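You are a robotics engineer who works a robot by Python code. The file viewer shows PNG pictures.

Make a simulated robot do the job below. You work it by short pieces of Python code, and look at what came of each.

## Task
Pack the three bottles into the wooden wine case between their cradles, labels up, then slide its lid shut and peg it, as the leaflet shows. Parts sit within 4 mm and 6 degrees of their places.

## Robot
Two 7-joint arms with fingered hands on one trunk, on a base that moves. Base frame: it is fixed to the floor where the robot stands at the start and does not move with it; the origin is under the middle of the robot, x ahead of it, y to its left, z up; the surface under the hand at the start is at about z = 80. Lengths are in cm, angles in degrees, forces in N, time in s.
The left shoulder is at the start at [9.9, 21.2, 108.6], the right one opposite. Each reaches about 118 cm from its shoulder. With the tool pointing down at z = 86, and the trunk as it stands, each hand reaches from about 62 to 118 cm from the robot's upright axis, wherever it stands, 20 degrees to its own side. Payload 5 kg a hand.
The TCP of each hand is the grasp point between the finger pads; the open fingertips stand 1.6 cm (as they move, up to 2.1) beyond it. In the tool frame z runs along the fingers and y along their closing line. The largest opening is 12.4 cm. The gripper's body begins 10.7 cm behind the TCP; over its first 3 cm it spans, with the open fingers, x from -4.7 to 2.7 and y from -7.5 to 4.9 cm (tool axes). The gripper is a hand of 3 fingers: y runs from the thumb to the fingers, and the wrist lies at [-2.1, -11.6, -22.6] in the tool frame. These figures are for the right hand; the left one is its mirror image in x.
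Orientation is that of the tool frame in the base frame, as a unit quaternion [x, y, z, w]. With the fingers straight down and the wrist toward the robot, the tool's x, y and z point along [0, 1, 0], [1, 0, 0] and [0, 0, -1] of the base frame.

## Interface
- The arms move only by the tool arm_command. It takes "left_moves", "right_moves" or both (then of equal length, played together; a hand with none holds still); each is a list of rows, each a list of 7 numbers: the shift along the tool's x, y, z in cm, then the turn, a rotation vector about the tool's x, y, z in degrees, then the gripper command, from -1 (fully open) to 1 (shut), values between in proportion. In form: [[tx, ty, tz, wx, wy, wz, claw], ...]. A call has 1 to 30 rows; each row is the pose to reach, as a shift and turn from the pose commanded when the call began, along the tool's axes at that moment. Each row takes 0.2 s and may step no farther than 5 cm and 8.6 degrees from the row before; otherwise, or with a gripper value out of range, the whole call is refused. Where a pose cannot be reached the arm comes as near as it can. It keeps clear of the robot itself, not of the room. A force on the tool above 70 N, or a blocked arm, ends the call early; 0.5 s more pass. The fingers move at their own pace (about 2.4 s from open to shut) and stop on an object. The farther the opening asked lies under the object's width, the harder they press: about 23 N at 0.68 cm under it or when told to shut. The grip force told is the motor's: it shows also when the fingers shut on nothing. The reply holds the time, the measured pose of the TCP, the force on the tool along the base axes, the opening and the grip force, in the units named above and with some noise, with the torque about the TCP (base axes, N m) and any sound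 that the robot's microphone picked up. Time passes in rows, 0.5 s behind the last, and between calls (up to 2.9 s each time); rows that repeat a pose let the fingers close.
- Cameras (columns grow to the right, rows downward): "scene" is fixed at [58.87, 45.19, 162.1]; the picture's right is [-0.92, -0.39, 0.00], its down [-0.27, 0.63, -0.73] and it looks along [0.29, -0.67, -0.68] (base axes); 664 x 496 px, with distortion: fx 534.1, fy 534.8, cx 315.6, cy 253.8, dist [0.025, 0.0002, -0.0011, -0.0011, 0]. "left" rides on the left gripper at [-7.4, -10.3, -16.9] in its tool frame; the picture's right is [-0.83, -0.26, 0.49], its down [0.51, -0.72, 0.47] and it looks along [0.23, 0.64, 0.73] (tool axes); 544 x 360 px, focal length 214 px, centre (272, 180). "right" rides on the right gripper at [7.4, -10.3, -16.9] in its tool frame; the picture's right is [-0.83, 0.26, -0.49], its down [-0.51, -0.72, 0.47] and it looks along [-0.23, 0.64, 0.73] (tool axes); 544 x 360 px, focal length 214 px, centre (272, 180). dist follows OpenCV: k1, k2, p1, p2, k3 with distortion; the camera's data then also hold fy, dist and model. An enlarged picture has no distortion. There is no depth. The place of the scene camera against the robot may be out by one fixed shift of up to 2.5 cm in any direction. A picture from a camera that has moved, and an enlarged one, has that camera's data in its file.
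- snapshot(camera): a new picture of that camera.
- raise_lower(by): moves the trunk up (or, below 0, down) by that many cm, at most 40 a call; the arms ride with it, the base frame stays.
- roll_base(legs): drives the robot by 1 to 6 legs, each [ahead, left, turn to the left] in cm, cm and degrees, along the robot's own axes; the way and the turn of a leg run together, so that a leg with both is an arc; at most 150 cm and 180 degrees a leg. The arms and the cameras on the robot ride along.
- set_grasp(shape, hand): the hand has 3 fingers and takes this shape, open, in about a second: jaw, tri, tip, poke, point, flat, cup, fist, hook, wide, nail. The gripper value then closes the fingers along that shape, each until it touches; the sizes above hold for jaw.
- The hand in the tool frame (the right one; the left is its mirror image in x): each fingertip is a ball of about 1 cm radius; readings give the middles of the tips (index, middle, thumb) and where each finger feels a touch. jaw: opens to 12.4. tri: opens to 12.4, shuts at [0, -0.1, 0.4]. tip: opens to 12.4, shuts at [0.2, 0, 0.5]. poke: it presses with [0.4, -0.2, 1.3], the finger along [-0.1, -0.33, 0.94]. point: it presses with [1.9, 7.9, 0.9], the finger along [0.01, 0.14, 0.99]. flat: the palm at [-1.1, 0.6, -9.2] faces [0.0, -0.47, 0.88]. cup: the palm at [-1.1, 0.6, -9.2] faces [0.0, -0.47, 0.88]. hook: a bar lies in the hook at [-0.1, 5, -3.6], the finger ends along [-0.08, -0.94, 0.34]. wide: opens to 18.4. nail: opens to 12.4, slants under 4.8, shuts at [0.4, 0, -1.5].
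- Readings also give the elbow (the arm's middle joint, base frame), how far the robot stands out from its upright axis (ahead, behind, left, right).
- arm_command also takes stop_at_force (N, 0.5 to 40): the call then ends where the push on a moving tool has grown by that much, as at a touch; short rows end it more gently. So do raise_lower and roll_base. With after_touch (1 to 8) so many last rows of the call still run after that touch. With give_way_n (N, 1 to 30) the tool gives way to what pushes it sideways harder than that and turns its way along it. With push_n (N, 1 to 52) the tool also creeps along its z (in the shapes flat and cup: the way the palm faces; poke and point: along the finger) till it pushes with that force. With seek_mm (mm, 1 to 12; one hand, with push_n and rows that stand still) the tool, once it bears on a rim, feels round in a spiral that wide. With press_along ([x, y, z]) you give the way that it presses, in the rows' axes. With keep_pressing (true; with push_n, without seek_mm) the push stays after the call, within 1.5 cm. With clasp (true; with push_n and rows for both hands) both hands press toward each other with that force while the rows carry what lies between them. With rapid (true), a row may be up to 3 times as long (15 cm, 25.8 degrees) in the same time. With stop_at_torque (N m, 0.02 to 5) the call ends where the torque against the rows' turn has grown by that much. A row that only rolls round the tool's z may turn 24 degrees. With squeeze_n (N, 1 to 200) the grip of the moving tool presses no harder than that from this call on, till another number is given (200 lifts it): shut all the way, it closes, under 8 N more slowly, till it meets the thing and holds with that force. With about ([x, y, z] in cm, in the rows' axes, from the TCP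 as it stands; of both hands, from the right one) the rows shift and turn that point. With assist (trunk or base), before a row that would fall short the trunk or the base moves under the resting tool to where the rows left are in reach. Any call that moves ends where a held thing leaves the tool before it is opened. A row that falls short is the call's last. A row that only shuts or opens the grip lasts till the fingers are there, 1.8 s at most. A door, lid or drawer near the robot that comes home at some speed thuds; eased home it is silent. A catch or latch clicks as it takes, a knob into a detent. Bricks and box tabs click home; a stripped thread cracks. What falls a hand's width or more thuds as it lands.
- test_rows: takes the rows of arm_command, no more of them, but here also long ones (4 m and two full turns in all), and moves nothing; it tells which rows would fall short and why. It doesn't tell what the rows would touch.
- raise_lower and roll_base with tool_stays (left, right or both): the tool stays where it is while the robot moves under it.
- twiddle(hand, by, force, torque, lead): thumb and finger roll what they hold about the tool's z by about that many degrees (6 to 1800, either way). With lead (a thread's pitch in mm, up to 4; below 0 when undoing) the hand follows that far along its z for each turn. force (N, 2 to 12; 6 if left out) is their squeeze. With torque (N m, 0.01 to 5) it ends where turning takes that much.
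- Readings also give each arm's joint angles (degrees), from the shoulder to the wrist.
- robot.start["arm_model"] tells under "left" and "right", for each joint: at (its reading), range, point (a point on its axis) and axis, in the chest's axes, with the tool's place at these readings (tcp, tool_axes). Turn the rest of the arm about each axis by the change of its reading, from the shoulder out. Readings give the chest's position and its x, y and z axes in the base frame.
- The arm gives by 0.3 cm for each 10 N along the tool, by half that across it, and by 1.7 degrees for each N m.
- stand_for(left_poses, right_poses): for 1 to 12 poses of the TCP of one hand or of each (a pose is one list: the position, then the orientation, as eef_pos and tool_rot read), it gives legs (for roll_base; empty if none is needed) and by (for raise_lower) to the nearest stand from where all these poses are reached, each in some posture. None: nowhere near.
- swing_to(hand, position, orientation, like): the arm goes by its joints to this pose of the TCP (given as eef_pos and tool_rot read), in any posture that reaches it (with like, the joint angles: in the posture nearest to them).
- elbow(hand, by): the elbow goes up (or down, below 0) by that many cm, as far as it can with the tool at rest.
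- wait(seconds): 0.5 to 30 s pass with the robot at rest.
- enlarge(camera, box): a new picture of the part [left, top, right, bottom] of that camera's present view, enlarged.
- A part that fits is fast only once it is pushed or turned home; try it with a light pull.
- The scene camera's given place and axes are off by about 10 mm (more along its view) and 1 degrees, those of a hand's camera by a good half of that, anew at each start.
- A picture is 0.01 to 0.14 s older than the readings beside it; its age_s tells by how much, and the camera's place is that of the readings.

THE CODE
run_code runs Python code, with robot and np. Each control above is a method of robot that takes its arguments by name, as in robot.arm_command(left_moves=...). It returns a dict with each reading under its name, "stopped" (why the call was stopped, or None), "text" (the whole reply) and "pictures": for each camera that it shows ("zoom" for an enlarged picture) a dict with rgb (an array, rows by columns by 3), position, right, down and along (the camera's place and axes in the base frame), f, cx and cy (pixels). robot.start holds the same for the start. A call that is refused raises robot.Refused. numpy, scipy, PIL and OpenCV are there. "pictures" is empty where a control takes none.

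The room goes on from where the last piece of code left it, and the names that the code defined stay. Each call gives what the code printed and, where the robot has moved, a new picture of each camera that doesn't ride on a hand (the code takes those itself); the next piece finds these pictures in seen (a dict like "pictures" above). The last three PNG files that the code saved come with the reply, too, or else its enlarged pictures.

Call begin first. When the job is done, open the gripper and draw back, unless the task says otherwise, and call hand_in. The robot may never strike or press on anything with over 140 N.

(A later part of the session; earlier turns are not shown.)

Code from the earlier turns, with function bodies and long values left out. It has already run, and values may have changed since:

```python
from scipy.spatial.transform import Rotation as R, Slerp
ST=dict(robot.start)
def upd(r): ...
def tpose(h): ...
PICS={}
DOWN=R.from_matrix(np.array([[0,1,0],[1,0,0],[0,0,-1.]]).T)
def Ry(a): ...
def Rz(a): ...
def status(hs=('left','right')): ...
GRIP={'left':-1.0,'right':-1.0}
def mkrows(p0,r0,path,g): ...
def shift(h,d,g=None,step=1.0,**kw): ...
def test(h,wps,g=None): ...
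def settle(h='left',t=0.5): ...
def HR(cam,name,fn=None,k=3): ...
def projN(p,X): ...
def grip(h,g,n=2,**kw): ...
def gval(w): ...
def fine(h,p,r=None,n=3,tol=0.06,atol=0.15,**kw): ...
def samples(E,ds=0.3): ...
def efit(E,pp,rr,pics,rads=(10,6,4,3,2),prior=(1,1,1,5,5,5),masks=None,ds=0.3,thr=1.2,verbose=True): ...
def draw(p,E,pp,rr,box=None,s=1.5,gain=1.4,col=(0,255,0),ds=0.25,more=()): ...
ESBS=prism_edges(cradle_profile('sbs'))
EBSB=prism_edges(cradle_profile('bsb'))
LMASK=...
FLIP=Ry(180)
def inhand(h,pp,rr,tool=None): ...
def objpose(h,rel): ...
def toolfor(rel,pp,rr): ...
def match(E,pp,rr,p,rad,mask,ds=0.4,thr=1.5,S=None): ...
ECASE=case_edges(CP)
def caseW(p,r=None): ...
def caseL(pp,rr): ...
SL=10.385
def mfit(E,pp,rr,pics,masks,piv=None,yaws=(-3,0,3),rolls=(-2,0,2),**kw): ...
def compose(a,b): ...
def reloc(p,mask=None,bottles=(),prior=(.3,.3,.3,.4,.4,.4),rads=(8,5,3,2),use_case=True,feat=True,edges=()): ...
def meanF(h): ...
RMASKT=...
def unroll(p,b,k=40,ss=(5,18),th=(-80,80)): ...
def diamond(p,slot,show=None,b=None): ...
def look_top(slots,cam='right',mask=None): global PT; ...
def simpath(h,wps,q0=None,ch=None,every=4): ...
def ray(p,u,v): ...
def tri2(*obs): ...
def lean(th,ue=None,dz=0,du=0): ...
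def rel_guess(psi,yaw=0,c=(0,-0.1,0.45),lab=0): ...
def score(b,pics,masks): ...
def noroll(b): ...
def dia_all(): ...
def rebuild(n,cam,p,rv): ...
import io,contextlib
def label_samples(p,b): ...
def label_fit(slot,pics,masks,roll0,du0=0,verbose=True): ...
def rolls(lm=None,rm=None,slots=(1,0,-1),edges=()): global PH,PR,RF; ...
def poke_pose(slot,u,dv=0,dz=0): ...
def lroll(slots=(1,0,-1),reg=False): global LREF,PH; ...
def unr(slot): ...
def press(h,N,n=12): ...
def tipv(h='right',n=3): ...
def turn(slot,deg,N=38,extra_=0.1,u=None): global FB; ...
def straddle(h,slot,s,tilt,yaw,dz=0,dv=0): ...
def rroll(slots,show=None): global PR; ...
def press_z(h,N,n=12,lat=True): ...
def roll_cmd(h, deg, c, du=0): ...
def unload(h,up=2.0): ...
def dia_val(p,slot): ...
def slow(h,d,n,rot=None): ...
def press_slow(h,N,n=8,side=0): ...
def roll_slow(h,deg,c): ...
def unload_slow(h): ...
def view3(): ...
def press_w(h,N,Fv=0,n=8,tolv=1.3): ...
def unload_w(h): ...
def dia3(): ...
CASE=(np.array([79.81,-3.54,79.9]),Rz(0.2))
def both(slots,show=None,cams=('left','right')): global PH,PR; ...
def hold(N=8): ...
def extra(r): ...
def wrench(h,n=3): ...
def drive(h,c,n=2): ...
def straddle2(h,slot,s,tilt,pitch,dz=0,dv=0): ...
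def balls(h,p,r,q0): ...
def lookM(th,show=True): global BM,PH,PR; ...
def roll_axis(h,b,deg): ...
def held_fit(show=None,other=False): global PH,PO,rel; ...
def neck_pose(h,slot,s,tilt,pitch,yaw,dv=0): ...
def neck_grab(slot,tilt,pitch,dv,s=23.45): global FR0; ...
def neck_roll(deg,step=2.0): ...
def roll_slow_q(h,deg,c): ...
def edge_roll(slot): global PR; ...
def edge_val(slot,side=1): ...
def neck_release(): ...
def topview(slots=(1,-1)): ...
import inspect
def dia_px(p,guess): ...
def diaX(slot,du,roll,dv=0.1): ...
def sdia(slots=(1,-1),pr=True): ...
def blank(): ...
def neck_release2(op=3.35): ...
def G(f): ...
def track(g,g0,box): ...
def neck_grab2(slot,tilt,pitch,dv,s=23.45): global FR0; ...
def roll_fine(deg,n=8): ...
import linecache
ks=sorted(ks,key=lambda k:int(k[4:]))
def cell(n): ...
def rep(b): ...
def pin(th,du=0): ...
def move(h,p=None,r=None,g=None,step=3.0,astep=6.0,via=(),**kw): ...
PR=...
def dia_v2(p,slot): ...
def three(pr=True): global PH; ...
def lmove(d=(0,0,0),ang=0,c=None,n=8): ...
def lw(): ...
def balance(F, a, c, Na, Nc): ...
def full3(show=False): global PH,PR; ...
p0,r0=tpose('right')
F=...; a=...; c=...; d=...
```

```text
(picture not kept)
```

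```python
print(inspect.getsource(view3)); o=full3(); 
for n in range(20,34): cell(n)
```

```text
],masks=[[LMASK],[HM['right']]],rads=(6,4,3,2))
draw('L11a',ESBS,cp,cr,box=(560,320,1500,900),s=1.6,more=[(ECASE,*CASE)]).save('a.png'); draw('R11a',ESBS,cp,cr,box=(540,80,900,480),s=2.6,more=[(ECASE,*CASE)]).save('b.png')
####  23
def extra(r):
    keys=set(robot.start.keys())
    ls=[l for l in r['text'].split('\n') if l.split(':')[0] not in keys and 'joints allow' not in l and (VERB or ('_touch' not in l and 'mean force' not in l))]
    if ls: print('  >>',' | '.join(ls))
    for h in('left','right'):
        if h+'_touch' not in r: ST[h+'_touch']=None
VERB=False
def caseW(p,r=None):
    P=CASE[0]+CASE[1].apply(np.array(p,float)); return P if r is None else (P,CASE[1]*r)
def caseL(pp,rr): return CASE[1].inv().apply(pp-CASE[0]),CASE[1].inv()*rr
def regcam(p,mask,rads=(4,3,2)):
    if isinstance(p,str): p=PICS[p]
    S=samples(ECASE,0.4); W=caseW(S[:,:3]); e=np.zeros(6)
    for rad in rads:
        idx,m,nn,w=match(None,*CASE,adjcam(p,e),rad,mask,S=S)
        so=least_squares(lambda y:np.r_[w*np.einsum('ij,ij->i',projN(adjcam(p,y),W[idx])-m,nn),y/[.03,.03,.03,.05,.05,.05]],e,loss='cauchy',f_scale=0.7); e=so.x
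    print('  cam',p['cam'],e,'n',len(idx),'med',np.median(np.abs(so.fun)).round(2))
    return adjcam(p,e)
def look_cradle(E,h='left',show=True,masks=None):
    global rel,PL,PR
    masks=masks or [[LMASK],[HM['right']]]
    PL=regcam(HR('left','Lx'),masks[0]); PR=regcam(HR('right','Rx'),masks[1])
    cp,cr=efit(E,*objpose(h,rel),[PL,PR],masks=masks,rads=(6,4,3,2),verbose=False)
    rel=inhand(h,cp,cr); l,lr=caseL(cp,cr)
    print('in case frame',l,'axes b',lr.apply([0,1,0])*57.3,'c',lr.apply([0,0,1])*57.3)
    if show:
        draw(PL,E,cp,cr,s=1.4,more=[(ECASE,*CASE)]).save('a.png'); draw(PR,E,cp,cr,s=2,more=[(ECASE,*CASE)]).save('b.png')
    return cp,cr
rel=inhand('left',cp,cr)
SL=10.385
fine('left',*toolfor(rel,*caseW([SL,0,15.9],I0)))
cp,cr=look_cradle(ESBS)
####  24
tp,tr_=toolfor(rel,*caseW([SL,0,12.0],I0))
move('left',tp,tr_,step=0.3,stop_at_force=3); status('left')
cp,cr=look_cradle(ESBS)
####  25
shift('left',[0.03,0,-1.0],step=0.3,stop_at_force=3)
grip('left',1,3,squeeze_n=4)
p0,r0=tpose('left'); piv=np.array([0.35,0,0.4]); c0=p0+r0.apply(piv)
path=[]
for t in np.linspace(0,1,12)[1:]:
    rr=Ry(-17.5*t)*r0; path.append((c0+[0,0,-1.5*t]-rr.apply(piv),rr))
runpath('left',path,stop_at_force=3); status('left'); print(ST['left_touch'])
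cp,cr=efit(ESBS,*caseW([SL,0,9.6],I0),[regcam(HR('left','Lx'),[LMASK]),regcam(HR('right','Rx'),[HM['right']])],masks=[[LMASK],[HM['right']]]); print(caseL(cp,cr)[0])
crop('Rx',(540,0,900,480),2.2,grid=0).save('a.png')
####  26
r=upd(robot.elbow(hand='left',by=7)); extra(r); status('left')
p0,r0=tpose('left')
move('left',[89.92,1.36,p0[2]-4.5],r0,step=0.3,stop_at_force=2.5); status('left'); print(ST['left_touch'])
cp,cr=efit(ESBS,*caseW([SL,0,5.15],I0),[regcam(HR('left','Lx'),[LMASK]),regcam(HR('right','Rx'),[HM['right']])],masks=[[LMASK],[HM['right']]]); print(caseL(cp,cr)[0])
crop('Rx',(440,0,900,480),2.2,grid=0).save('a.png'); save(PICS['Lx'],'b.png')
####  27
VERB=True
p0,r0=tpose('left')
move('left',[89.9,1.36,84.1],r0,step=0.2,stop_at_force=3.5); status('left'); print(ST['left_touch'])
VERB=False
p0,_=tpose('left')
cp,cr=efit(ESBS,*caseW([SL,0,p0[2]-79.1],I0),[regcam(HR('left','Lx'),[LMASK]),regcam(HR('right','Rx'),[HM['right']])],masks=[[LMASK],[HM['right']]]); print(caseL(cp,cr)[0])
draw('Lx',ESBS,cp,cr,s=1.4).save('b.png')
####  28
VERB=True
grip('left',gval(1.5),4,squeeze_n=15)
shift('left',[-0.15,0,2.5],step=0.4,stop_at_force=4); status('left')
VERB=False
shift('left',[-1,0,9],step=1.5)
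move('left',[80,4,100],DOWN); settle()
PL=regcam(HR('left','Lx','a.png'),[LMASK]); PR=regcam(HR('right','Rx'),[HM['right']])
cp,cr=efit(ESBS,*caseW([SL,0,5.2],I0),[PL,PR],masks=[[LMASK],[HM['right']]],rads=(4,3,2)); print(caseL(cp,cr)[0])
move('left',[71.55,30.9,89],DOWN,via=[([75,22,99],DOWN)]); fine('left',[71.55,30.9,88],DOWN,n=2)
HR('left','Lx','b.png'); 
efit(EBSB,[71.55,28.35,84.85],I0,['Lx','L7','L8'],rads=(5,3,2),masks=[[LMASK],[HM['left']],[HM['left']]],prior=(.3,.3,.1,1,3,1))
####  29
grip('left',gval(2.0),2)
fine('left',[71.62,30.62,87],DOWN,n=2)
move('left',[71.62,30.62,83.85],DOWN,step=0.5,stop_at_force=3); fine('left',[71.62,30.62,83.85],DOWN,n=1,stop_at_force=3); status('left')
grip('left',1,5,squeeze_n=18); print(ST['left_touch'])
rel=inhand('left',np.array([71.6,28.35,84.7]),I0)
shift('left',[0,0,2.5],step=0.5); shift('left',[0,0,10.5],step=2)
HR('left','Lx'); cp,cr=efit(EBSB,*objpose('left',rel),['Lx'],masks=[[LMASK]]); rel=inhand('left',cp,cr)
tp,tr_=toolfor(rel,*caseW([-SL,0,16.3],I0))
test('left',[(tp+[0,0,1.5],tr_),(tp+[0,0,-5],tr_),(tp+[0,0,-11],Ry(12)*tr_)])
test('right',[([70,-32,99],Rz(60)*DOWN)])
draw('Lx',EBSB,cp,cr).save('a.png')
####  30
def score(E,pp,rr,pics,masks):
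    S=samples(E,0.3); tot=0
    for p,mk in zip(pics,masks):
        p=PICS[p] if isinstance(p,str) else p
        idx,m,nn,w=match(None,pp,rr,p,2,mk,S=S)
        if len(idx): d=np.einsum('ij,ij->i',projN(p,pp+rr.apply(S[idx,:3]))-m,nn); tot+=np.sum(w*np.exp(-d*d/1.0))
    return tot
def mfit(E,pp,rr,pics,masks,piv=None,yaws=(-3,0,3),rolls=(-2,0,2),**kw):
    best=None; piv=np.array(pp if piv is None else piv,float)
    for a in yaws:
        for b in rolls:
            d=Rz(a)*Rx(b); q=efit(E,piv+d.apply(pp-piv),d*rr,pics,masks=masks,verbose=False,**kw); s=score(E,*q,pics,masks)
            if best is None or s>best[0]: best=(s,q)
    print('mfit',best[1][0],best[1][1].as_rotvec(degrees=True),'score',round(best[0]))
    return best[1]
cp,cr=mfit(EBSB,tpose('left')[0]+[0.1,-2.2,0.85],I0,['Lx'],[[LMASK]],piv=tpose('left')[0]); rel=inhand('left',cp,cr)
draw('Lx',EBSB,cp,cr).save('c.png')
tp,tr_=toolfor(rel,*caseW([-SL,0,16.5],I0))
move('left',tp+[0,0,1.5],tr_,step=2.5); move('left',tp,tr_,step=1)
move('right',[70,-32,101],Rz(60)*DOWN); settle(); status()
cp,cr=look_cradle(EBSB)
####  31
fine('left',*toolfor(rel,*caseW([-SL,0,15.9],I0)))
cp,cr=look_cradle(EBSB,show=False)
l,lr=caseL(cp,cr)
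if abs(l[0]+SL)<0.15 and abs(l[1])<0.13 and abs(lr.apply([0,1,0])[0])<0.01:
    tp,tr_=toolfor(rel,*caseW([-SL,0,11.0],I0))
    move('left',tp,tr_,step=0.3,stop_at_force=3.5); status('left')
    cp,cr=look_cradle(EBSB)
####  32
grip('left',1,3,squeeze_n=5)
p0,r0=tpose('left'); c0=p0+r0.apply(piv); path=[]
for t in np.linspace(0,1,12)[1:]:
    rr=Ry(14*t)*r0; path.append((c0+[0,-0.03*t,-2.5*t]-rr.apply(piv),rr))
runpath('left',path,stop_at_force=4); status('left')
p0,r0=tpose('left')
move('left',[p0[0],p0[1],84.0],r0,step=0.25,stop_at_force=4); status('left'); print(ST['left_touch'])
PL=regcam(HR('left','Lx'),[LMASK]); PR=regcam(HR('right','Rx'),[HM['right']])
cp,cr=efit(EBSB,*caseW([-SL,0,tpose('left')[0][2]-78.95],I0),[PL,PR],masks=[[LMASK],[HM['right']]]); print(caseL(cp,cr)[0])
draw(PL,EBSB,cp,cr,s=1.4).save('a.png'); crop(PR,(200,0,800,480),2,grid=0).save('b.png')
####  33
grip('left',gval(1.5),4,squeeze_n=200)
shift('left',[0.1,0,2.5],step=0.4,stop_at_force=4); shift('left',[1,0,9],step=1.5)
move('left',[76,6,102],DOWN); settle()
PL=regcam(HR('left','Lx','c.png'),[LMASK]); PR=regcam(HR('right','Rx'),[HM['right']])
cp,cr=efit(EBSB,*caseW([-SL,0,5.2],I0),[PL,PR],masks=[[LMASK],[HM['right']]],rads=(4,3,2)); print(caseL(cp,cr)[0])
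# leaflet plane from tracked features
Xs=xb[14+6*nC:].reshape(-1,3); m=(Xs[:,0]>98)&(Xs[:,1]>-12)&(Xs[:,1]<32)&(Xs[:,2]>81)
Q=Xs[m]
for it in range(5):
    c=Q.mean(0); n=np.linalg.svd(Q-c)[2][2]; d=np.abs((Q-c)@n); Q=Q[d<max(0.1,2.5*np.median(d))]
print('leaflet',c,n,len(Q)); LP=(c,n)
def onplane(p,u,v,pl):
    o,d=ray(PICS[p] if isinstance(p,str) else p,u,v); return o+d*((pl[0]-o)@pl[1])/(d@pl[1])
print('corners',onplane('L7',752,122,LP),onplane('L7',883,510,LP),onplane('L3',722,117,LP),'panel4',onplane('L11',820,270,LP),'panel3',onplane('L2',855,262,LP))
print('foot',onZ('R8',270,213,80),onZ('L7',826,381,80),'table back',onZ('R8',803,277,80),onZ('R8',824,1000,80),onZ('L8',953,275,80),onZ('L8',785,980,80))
at 3742 s; pictures: 6936_zoom.png, 6937_zoom.png, 6938_zoom.png
```

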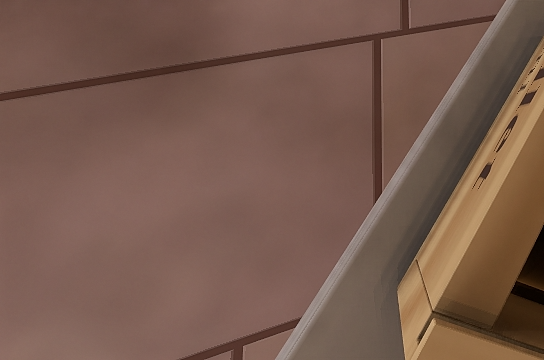

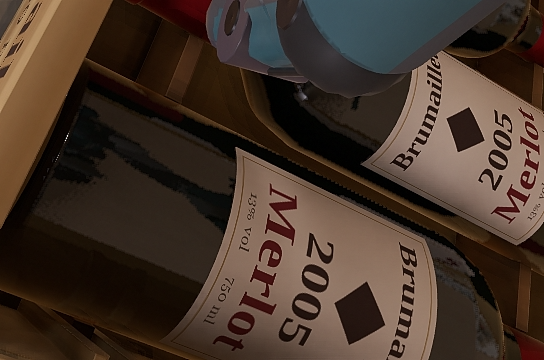

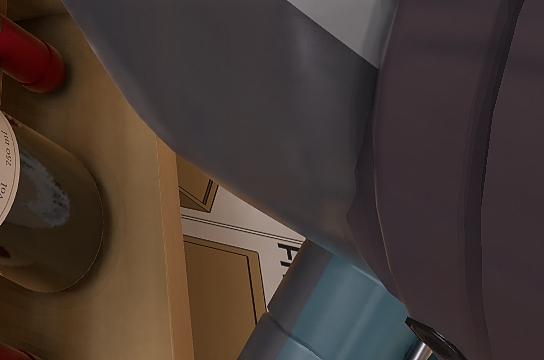

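```python
print({k:v.round(2).tolist() for k,v in o.items()})
def escore(E,pp,rr,pics,masks):
    S=samples(E,0.3); tot=0
    for p,mk in zip(pics,masks):
        p=PICS[p] if isinstance(p,str) else p
        idx,m,nn,w=match(None,pp,rr,p,2,mk,S=S)
        if len(idx): d=np.einsum('ij,ij->i',projN(p,pp+rr.apply(S[idx,:3]))-m,nn); tot+=np.sum(w*np.exp(-d*d/1.0))
    return tot
exec(inspect.getsource(mfit).replace('s=score(','s=escore('))
shift('left',[0,0,4],step=1.5)
upd(robot.set_grasp(shape='jaw',hand='left')); GRIP['left']=-1; grip('left',gval(2.2),8,squeeze_n=200)
shift('right',[0,0,6],step=2)
move('right',[84,-30,100],Rz(50)*DOWN,via=[([72,-18,103],Rz(70)*DOWN)],stop_at_force=6)
wps=[([78,15,101],Rz(-45)*DOWN),([66.6,33.3,92],DOWN)]
test('left',wps+[([66.6,33.3,84],DOWN)]); test('left',[(caseW([SL,5,16]),DOWN),(caseW([SL,5,8.8]),DOWN)])
move('left',*wps[1],via=wps[:1],stop_at_force=6); fine('left',[66.6,33.3,89],DOWN); settle(); status()
PL=HR('left','Lx'); cp,cr=mfit(ESBS,np.array([66.55,28.35,80.4]),FLIP,[PL],[[LMASK]],yaws=(-1.5,0,1.5),rolls=(0,),rads=(8,5,3,2),prior=(.3,.3,.1,1,3,1))
draw(PL,ESBS,cp,cr,s=1.2).save('a.png'); blank()
```

```text
{1: [-0.2, 0.18, 0.16, -0.22, 0.03, 5.47], 0: [-0.02, 0.05, 0.09, -0.08, 0.01, -8.75], -1: [-0.09, 0.08, 0.08, -0.06, -0.13, -9.66]}
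left opening 2.06 grip 0.0 tips [[-0.89, 2.08, 0.49], [1.59, 2.12, 0.46], [0.0, -2.22, 0.41]] 
every row is in reach
left fingertips at the last pose, as now bent (base frame): [[75.8, 4.8, 83.3], [76.7, 7.1, 83.3], [72.1, 7.2, 83.4]]
every row is in reach
left fingertips at the last pose, as now bent (base frame): [[86.0, -33.4, 88.2], [87.0, -31.1, 88.2], [82.4, -31.0, 88.3]]
left p [66.45 33.26 88.99] rv/DOWN [-0.03  0.16 -0.  ] F [ 0.43 -0.26  0.  ] T [-0.01 -0.    0.  ] open 2.07 grip 0.0
    q [52.6, 71.8, -44.4, 120.3, 42.5, -60.9, 49.9] elbow [ 19.99  62.15 115.02]
right p [ 84.05 -30.2  100.22] rv/DOWN [-0.23 -0.13 50.01] F [-1.    0.36 -0.2 ] T [-0.04  0.   -0.02] open 3.09 grip 0.0
    q [97.5, 54.0, -75.3, 88.1, 93.2, -57.0, -20.6] elbow [ 39.23 -61.16 121.4 ]
mfit [66.48 28.32 80.39] [   0.04 -179.34    0.84] score 141
at 3785 s; pictures: scene, a.png, z.png
```

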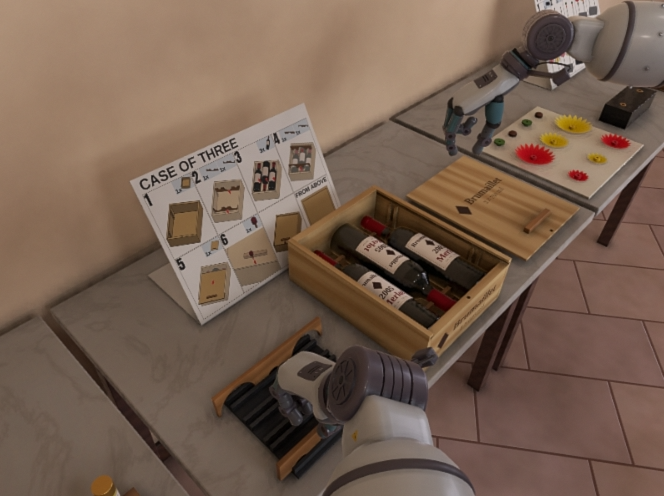

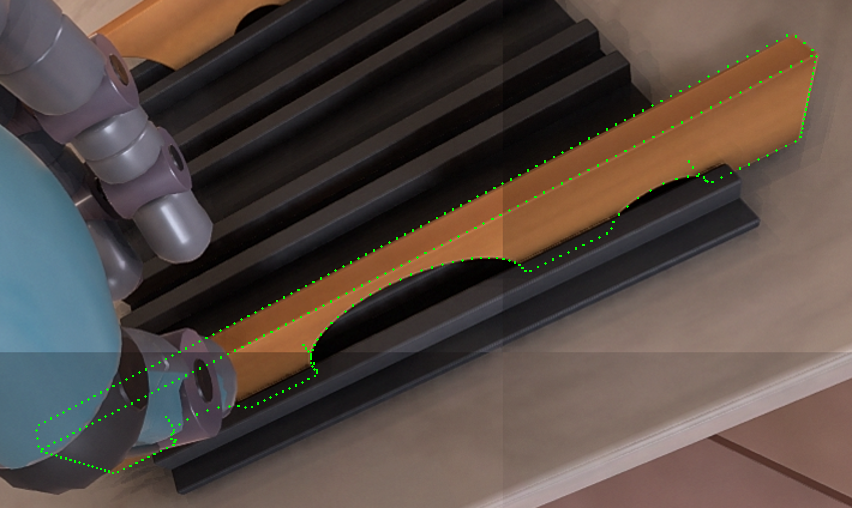

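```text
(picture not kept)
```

```python
gp=np.array([66.52,33.25,84.0])
move('left',gp+[0,0,2.5],DOWN,step=1); fine('left',gp+[0,0,2.5],DOWN,n=2)
move('left',gp,DOWN,step=0.5,stop_at_force=3); fine('left',gp,DOWN,n=1,stop_at_force=3)
grip('left',1,5,squeeze_n=16); print(ST['left_touch'],meanF('left'))
rel=inhand('left',cp,cr)
shift('left',[0,0,2.5],step=0.5,stop_at_force=4); shift('left',[0,0,13],step=2); settle()
PL=HR('left','Lx'); cp,cr=mfit(ESBS,*objpose('left',rel),[PL],[[LMASK]],piv=tpose('left')[0]); rel=inhand('left',cp,cr)
draw(PL,ESBS,cp,cr,s=1.2).save('a.png'); status(['left']); blank()
```

```text
left opening 0.33 grip 16.0 tips [[-0.88, 1.13, 0.47], [1.46, 1.15, 0.49], [-0.06, -1.15, 0.31]] 
[[-0.86, 0.34, 0.45], [1.47, 0.35, 0.41], [-0.08, -0.45, 0.41]] [-0.04 -0.27  0.18]
mfit [66.54 28.43 95.68] [   0.62 -176.62   -1.99] score 148
left p [66.68 33.33 99.38] rv/DOWN [ 0.19 -0.13 -0.  ] F [ 0.2  -0.24 -0.1 ] T [-0.02  0.02  0.  ] open 0.31 grip 15.8
    q [61.2, 74.2, -40.8, 123.9, 52.6, -69.1, 47.1] elbow [ 20.77  63.07 118.11]
at 3797 s; pictures: scene, a.png, z.png
```

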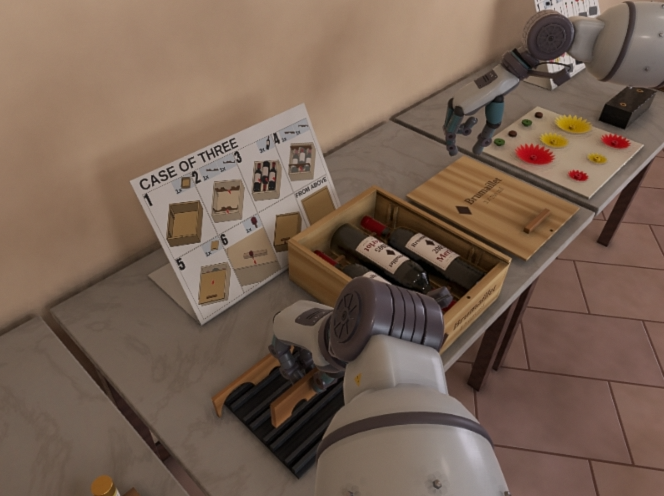

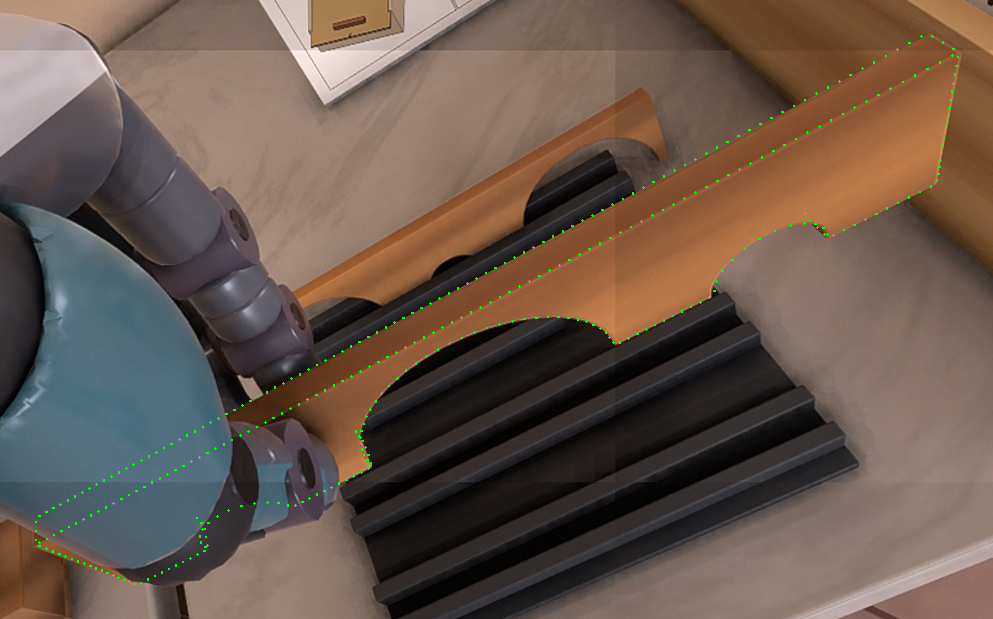

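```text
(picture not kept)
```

```python
def look_cradle2(E,show=True,guess=None):
    global rel,PL,PR
    settle(); pr=(.2,.2,.2,.2,.2,.2)
    with contextlib.redirect_stdout(io.StringIO()): PL=reloc(HR('left','Lx'),[LMASK],rads=(6,4,3,2),feat=False,prior=pr); PR=reloc(HR('right','Rx'),[RMASKT],rads=(6,4,3,2),feat=False,prior=pr)
    print('corr',(PL['tool_true'][0]-PL['tool'][0]).round(2),(PR['tool_true'][0]-PR['tool'][0]).round(2))
    g=guess or compose(PL['tool_true'],rel)
    cp,cr=efit(E,*g,[PL,PR],masks=[[LMASK],[RMASKT]],rads=(6,4,3,2),verbose=False)
    rel=inhand('left',cp,cr); l,lr=caseL(cp,cr)
    print('in case frame',l,'axes b',lr.apply([0,1,0])*57.3,'c',lr.apply([0,0,1])*57.3,'score %.0f'%escore(E,cp,cr,[PL,PR],[[LMASK],[RMASKT]]))
    if show:
        draw(PL,E,cp,cr,s=1.2,more=[(ECASE,*CASE)]).save('a.png'); draw(PR,E,cp,cr,s=1.5,more=[(ECASE,*CASE)]).save('b.png')
    return cp,cr
tp,tr_=toolfor(rel,*caseW([SL,0.05,12.2],FLIP)); print(tp,(tr_*DOWN.inv()).as_rotvec(degrees=True))
move('left',tp+[0,0,3],tr_,via=[([76,20,100],DOWN)],step=2.5,stop_at_force=5); move('left',tp,tr_,step=1,stop_at_force=3); fine('left',tp,tr_)
cp,cr=look_cradle2(ESBS); status(); blank()
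```

```text
[90.14  1.53 95.69] [-1.09 -3.49 -0.2 ]
corr [-0.05 -0.12  0.03] [-0.15 -0.16 -0.06]
in case frame [10.34 -0.07 12.12] axes b [-0.35 57.29  1.2 ] c [  0.02   1.2  -57.29] score 354
left p [90.14  1.52 95.65] rv/DOWN [-0.73 -3.52 -0.1 ] F [ 0.13 -0.06 -1.2 ] T [-0.02 -0.03  0.02] open 0.31 grip 15.8
    q [80.1, 25.2, -55.7, 89.6, 29.1, -79.3, 49.6] elbow [ 47.54  35.57 106.6 ]
right p [ 84.03 -30.22 100.24] rv/DOWN [-0.23 -0.13 50.01] F [ 0.31 -0.52  0.5 ] T [-0.01 -0.02  0.01] open 3.09 grip 0.0
    q [97.4, 54.0, -75.3, 88.2, 93.1, -57.0, -20.6] elbow [ 39.36 -61.26 121.75]
at 3817 s; pictures: scene, a.png, b.png, z.png
```

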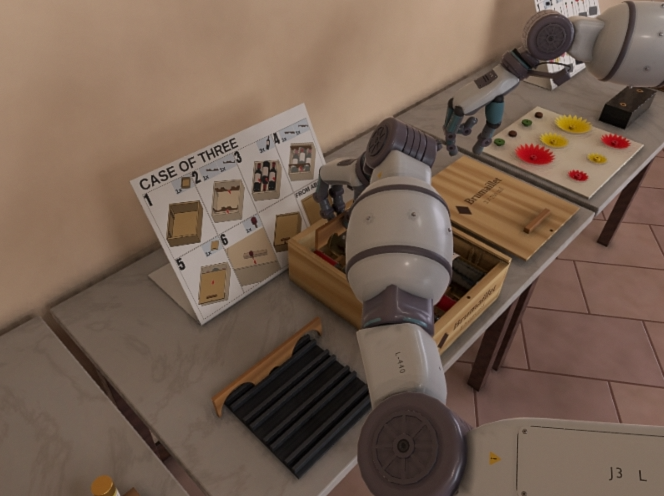

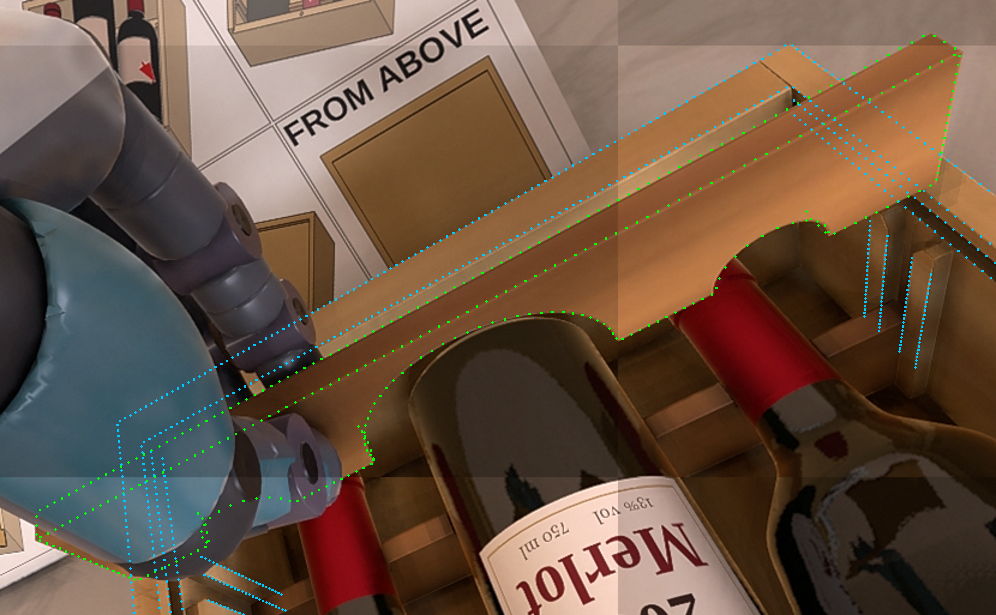

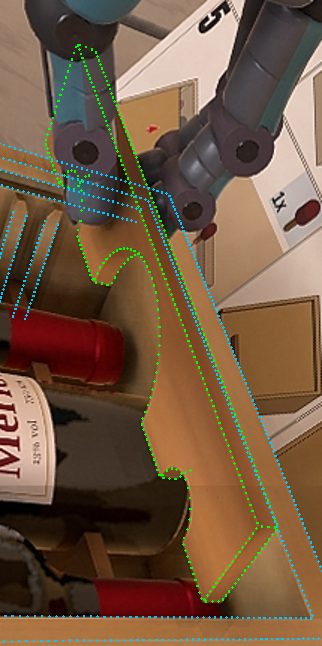

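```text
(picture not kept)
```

```python
fine('left',*toolfor(rel,*caseW([SL,0.0,11.4],FLIP)))
cp,cr=look_cradle2(ESBS,show=False); l,lr=caseL(cp,cr)
if abs(l[0]-SL)<0.15 and abs(l[1])<0.13 and abs(lr.apply([0,1,0])[0])<0.01:
    F0=meanF('left')
    tp,tr_=toolfor(rel,*caseW([SL,0.0,7.8],FLIP))
    move('left',tp,tr_,step=0.3,stop_at_force=2.5); print(meanF('left')-F0); status(['left'])
    cp,cr=look_cradle2(ESBS)
blank()
```

```text
corr [ 0.04 -0.2  -0.02] [-0.16 -0.15 -0.05]
in case frame [10.55 -0.08 11.25] axes b [ 0.12 57.3   0.57] c [ -0.03   0.57 -57.3 ] score 354
at 3819 s; pictures: scene, z.png
```

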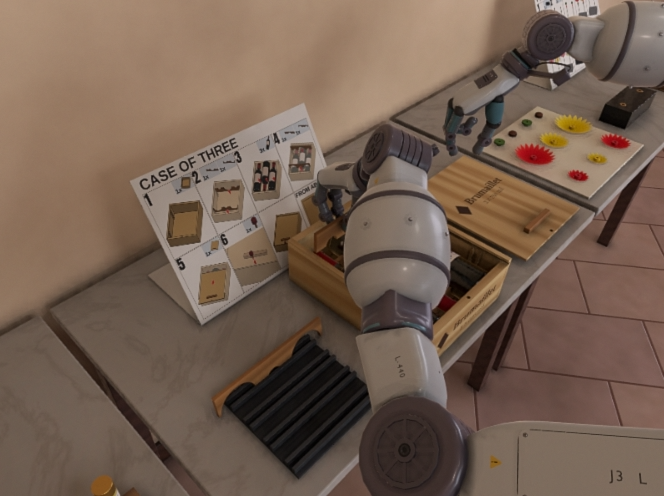

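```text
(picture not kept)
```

```python
def cmove(h,d,rv=(0,0,0),c=None,n=6,**kw):
    # relative move in table axes, from the commanded pose
    p0,r0=tpose(h); c=p0 if c is None else np.array(c,float); d=np.array(d,float); ts=list(np.arange(1,n+1)/n)+[1]
    Q=lambda t:R.from_rotvec(np.radians(np.array(rv,float)*t))
    rows=mkrows(p0,r0,[(c+Q(t).apply(p0-c)+d*t,Q(t)*r0) for t in ts],GRIP[h])
    r=upd(robot.arm_command(**{h+'_moves':rows},**kw)); extra(r); return r
cmove('left',[-0.15,0.08,0],[-0.6,0,0.1],c=cp)
cp,cr=look_cradle2(ESBS,show=False); l,lr=caseL(cp,cr)
if abs(l[0]-SL)<0.15 and abs(l[1])<0.13 and abs(lr.apply([0,1,0])[0])<0.01:
    F0=meanF('left')
    cmove('left',[(SL-l[0])*0.7,-l[1]*0.7,7.8-l[2]],n=12,stop_at_force=2.5); print(meanF('left')-F0); status(['left'])
    cp,cr=look_cradle2(ESBS)
blank()
```

```text
corr [ 0.08 -0.14 -0.05] [-0.15 -0.15 -0.03]
in case frame [10.3  -0.1  11.27] axes b [ 0.2  57.3  -0.21] c [ -0.06  -0.21 -57.3 ] score 345
[-0.37  0.24 -0.19]
left p [90.09  1.66 91.22] rv/DOWN [-2.29 -3.57 -0.51] F [ 0.04 -0.09 -0.2 ] T [ 0.05 -0.   -0.02] open 0.29 grip 16.1
    q [77.3, 25.6, -56.3, 88.0, 28.1, -74.5, 49.9] elbow [ 46.53  35.82 104.74]
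corr [ 0.06 -0.12  0.01] [-0.16 -0.16 -0.03]
in case frame [10.37  0.03  7.8 ] axes b [ 0.  57.3  0.1] c [ -0.19   0.1  -57.3 ] score 351
at 3826 s; pictures: scene, a.png, b.png, z.png
```

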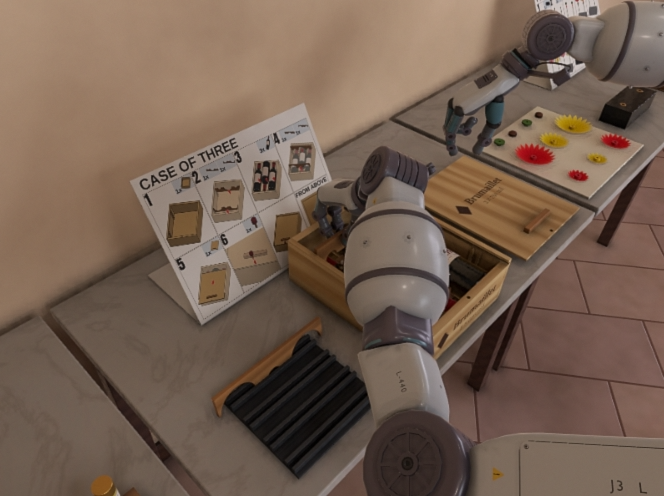

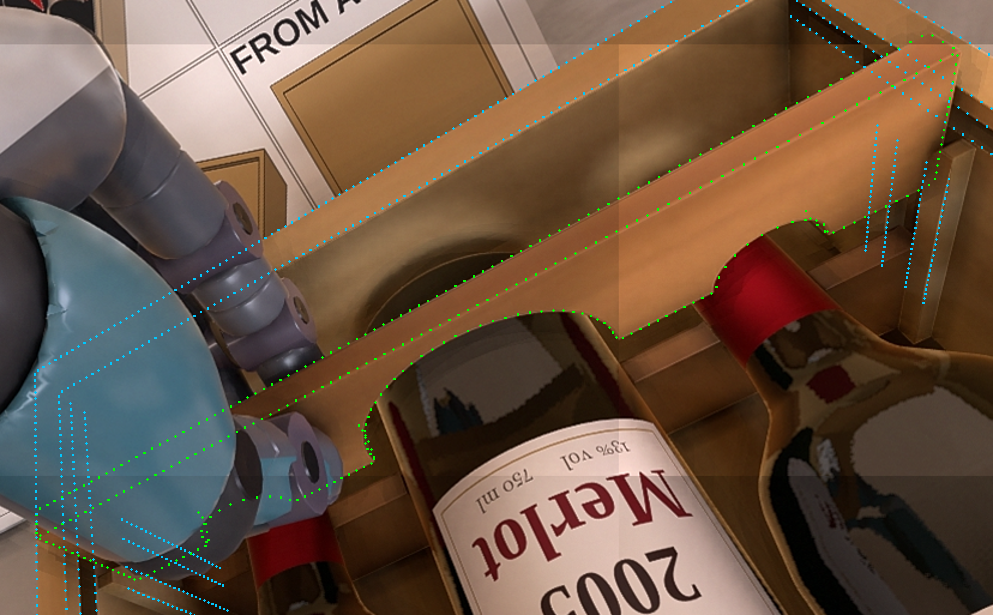

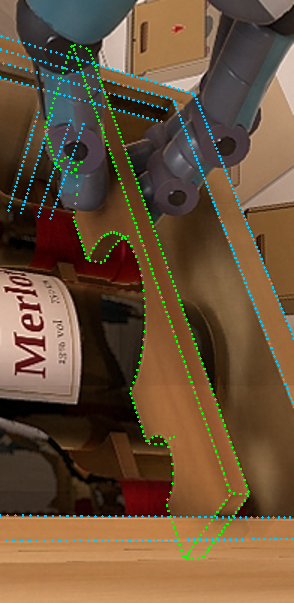

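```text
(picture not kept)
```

```python
grip('left',1,2,squeeze_n=8)
cmove('left',[0,0.02,-2.2],n=10,stop_at_force=2.5); print(meanF('left')-F0,ST['left_touch'])
if not ST['stopped']:
    cmove('left',[0,0,-0.8],n=10,stop_at_force=2.0); print(meanF('left')-F0,ST['left_touch'])
cp,cr=look_cradle2(ESBS); blank()
```

```text
left opening 0.23 grip 8.7 tips [[-0.84, 1.12, 0.59], [1.6, 1.05, 0.48], [-0.11, -1.32, 0.46]] 
[-0.4  -0.13 -0.17] [[-0.88, 0.32, 0.53], [1.62, 0.29, 0.55], [-0.1, -0.54, 0.45]]
  >> stopped in row 9 (left hand): the force on the tool changed by as much as was asked; the commanded pose now lies on the row's line, as far along as the tool got
[0.52 0.46 1.18] [[-0.85, 0.28, 0.44], [1.57, 0.33, 0.49], [-0.09, -0.54, 0.4]]
corr [ 0.01 -0.13  0.12] [-0.16 -0.15 -0.03]
in case frame [10.43  0.05  5.14] axes b [ 0.26 57.3  -0.4 ] c [  1.88  -0.41 -57.27] score 316
at 3834 s; pictures: scene, a.png, b.png, z.png
```

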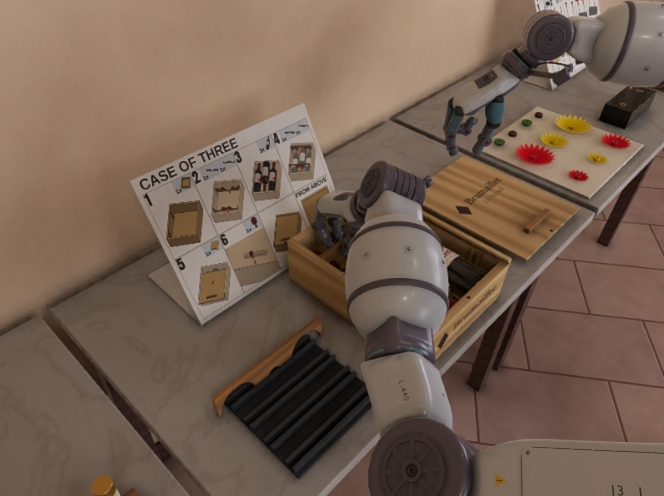

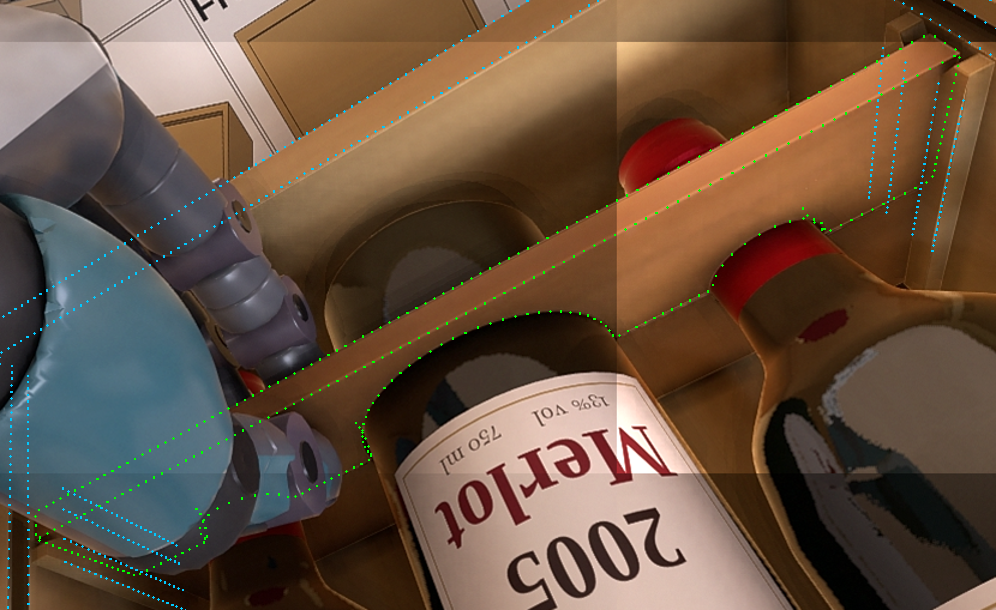

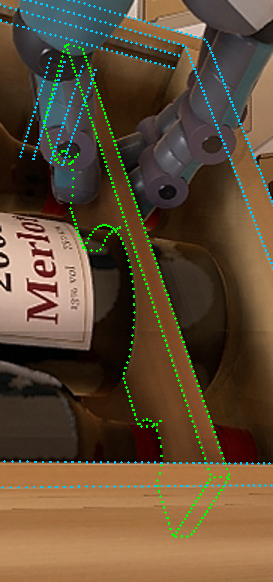

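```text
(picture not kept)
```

```python
grip('left',gval(1.4),4,squeeze_n=15); print(ST['left_touch'],meanF('left')-F0)
shift('left',[-0.15,0,2.5],step=0.4,stop_at_force=3); shift('left',[-1,0,9],step=1.5)
move('left',[82,4,100],DOWN); cp,cr=look_cradle2(ESBS,guess=caseW([SL,0,5.1],FLIP)); 
for s in (1,0,-1): print(s,dia_v2(PL,s),dia_v2(PR,s))
grip('left',gval(2.2),3)
move('left',[81.55,28.0,90],DOWN,via=[([81,22,99],DOWN)],stop_at_force=5); fine('left',[81.55,28.0,89],DOWN); settle()
PL=HR('left','Lx'); cp,cr=mfit(EBSB,np.array([81.55,28.35,80.4]),FLIP,[PL],[[LMASK]],yaws=(-1.5,0,1.5),rolls=(0,),rads=(8,5,3,2),prior=(.3,.3,.1,1,3,1))
draw(PL,EBSB,cp,cr,s=1.2).save('b.png'); blank()
```

```text
left opening 1.43 grip 0.0 tips [[-0.9, 1.69, 0.58], [1.54, 1.59, 0.4], [-0.02, -1.65, 0.24]] 
[None, [1.62, 5.54, -2.22], None] [-8.96  0.95  1.52]
corr [ 0.34 -0.09 -0.26] [-0.09 -0.13 -0.01]
in case frame [10.54  0.2   5.05] axes b [-0.08 57.3   0.04] c [ -0.16   0.04 -57.3 ] score 284
1 [ 0.02 11.72  2.38] [-0.26  9.74  2.44]
0 [ 0.24 -5.9   2.23] [ 0.02 -9.5   2.33]
-1 [ 0.11 -3.42  2.17] [-0.17 -8.74  2.37]
left opening 1.9 grip 0.0 tips [[-0.82, 2.02, 0.55], [1.61, 1.96, 0.54], [0.12, -2.22, 0.28]] 
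mfit [81.67 28.28 80.63] [  0.4  173.27  -1.39] score 106
at 3858 s; pictures: scene, a.png, b.png, z.png
```

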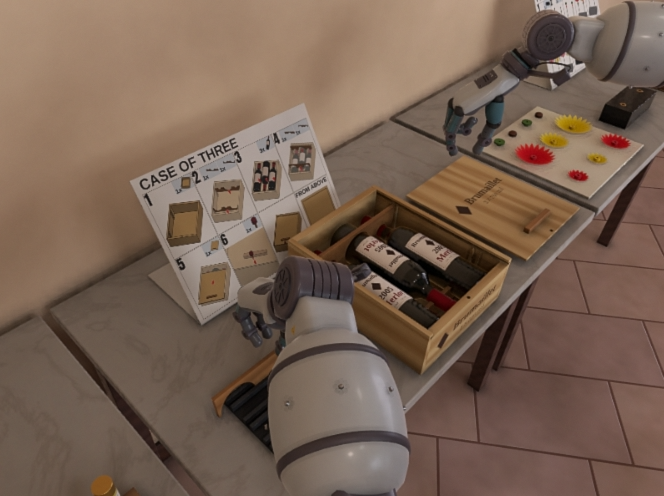

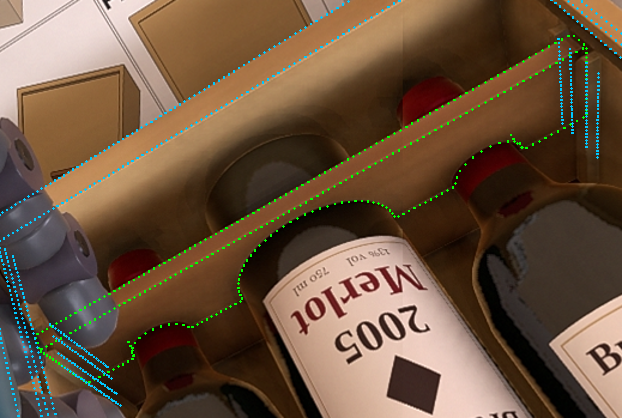

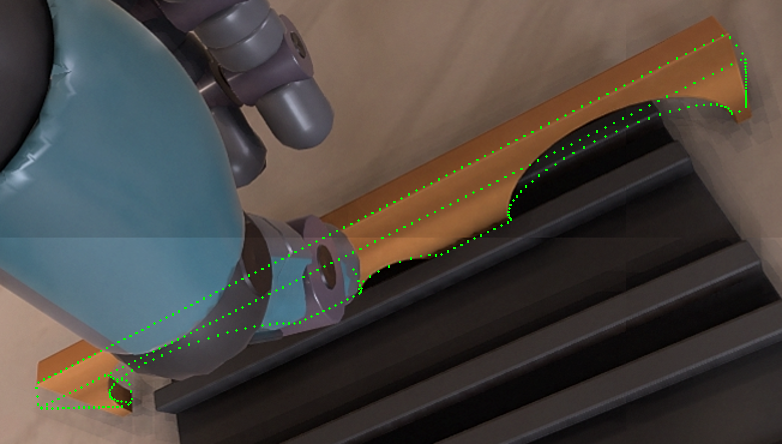

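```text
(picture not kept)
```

```python
best=None
for du in (0,0.3,0.6):
    for le in (-4,0,4,8):
        q=efit(EBSB,np.array([81.55+du,28.35,80.4]),Ry(le)*FLIP,[PL],masks=[[LMASK]],rads=(5,3,2),prior=(.3,.3,.05,1,3,1),verbose=False); s=escore(EBSB,*q,[PL],[[LMASK]])
        if best is None or s>best[0]: best=(s,q)
cp,cr=best[1]; print(best[0],cp,(cr*FLIP.inv()).as_rotvec(degrees=True),'top centre',cp+cr.apply([0,0,-4.45]),'grip',cp+cr.apply([0,0,-3.2])); draw(PL,EBSB,cp,cr,s=1.4).save('a.png'); status(['left'])
```

```text
162.02304906500123 [81.33 28.26 80.55] [-0.22  8.21 -0.09] top centre [81.97 28.28 84.95] grip [81.79 28.27 83.71]
left p [81.5  27.92 89.14] rv/DOWN [0.   0.   0.25] F [ 0.74 -0.24 -0.7 ] T [0.05 0.02 0.01] open 1.95 grip 0.0
    q [65.6, 51.3, -46.2, 100.4, 40.9, -68.6, 39.4] elbow [ 32.72  53.46 106.92]
at 3858 s; pictures: a.png
```

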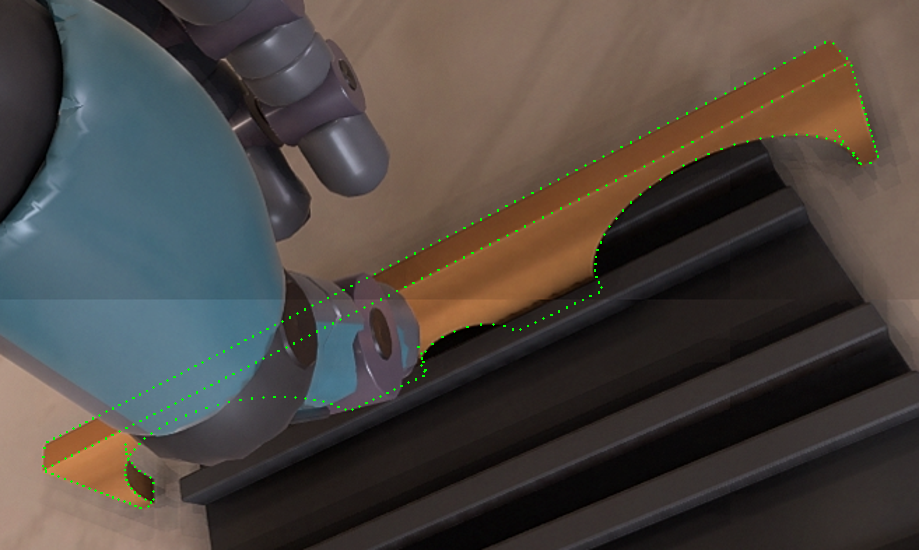

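```python
grip('left',gval(2.6),3)
gp=np.array([81.85,28.0,84.1])
fine('left',gp+[0,0,2.5],DOWN,n=2)
move('left',gp,DOWN,step=0.5,stop_at_force=3); fine('left',gp,DOWN,n=1,stop_at_force=3); print(ST['left_touch'])
grip('left',1,6,squeeze_n=4); cmove('left',[-0.2,0,0],n=3); grip('left',1,4,squeeze_n=16); print(ST['left_touch'],meanF('left'))
p0,_=tpose('left'); rel=inhand('left',np.array([p0[0]-0.1,28.27,80.45]),Ry(3)*FLIP)
shift('left',[0,0,2.5],step=0.5,stop_at_force=4); shift('left',[0,0,13],step=2); settle()
PL=HR('left','Lx'); cp,cr=mfit(EBSB,*objpose('left',rel),[PL],[[LMASK]],piv=tpose('left')[0]); rel=inhand('left',cp,cr)
draw(PL,EBSB,cp,cr,s=1.2).save('a.png'); status(['left']); blank()
```

```text
left opening 2.29 grip 0.1 tips [[-0.81, 2.25, 0.45], [1.68, 2.2, 0.46], [-0.02, -2.42, 0.37]] 
None
left opening 0.29 grip 4.1 tips [[-0.8, 1.02, 0.46], [1.56, 1.04, 0.48], [-0.02, -1.39, 0.39]] 
left opening 0.21 grip 15.6 tips [[-0.97, 1.0, 0.54], [1.51, 0.94, 0.49], [-0.11, -1.29, 0.29]] 
[[-0.98, 0.34, 0.48], [1.43, 0.24, 0.36], [-0.14, -0.51, 0.41]] [0.54 0.31 0.35]
mfit [81.45 28.25 96.  ] [  -1.04 -176.82    1.98] score 159
left p [81.81 27.93 99.61] rv/DOWN [-0.16 -0.44 -0.1 ] F [-0.34 -0.78 -0.7 ] T [ 0.04 -0.02  0.01] open 0.17 grip 16.3
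    q [72.7, 52.6, -44.3, 103.4, 47.0, -76.3, 38.0] elbow [ 34.56  54.17 110.81]
at 3873 s; pictures: scene, a.png, z.png
```

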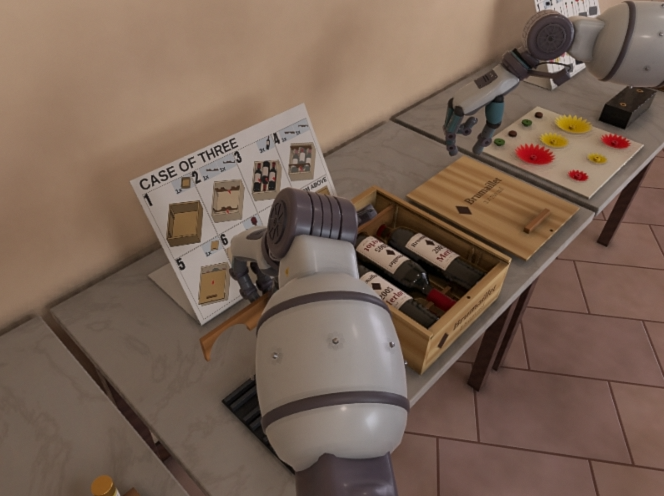

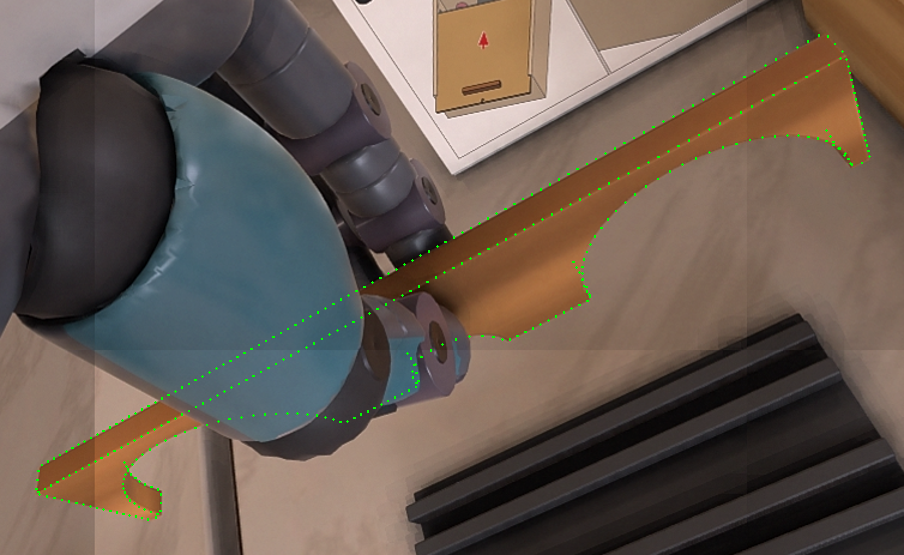

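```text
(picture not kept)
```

```python
tp,tr_=toolfor(rel,*caseW([-SL,0.08,12.2],FLIP)); print(tp,(tr_*DOWN.inv()).as_rotvec(degrees=True))
test('left',[(tp+[0,0,3],tr_),(tp-[0,0,7.2],tr_)])
move('right',[70,-32,101],Rz(60)*DOWN,stop_at_force=5)
move('left',tp+[0,0,3],tr_,step=2.5,stop_at_force=5); move('left',tp,tr_,step=1,stop_at_force=3); fine('left',tp,tr_)
cp,cr=look_cradle2(EBSB); status(); blank()
```

```text
[69.59 -3.89 95.71] [ 1.13 -3.6   0.77]
every row is in reach
left fingertips at the last pose, as now bent (base frame): [[63.7, -30.2, 88.1], [64.7, -28.0, 88.1], [62.0, -28.7, 88.2]]
corr [ 0.13 -0.09 -0.03] [ 0.01 -0.08  0.16]
in case frame [-10.3   -0.17  12.26] axes b [-1.49 57.25  1.98] c [  0.17   1.99 -57.27] score 342
left p [69.51 -4.05 95.88] rv/DOWN [ 1.4  -3.44  0.98] F [-1.25 -0.39 -0.6 ] T [-0.01 -0.01 -0.03] open 0.14 grip 15.9
    q [73.0, 27.4, -60.4, 119.0, 21.5, -100.5, 65.2] elbow [ 43.89  37.07 102.62]
right p [ 69.98 -32.06 100.78] rv/DOWN [-0.03  0.17 60.01] F [ 0.58 -0.09  1.2 ] T [-0.01 -0.    0.  ] open 3.09 grip 0.1
    q [93.6, 67.9, -73.3, 107.5, 98.3, -57.4, -25.8] elbow [ 29.27 -67.69 122.91]
at 3897 s; pictures: scene, a.png, b.png, z.png
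```

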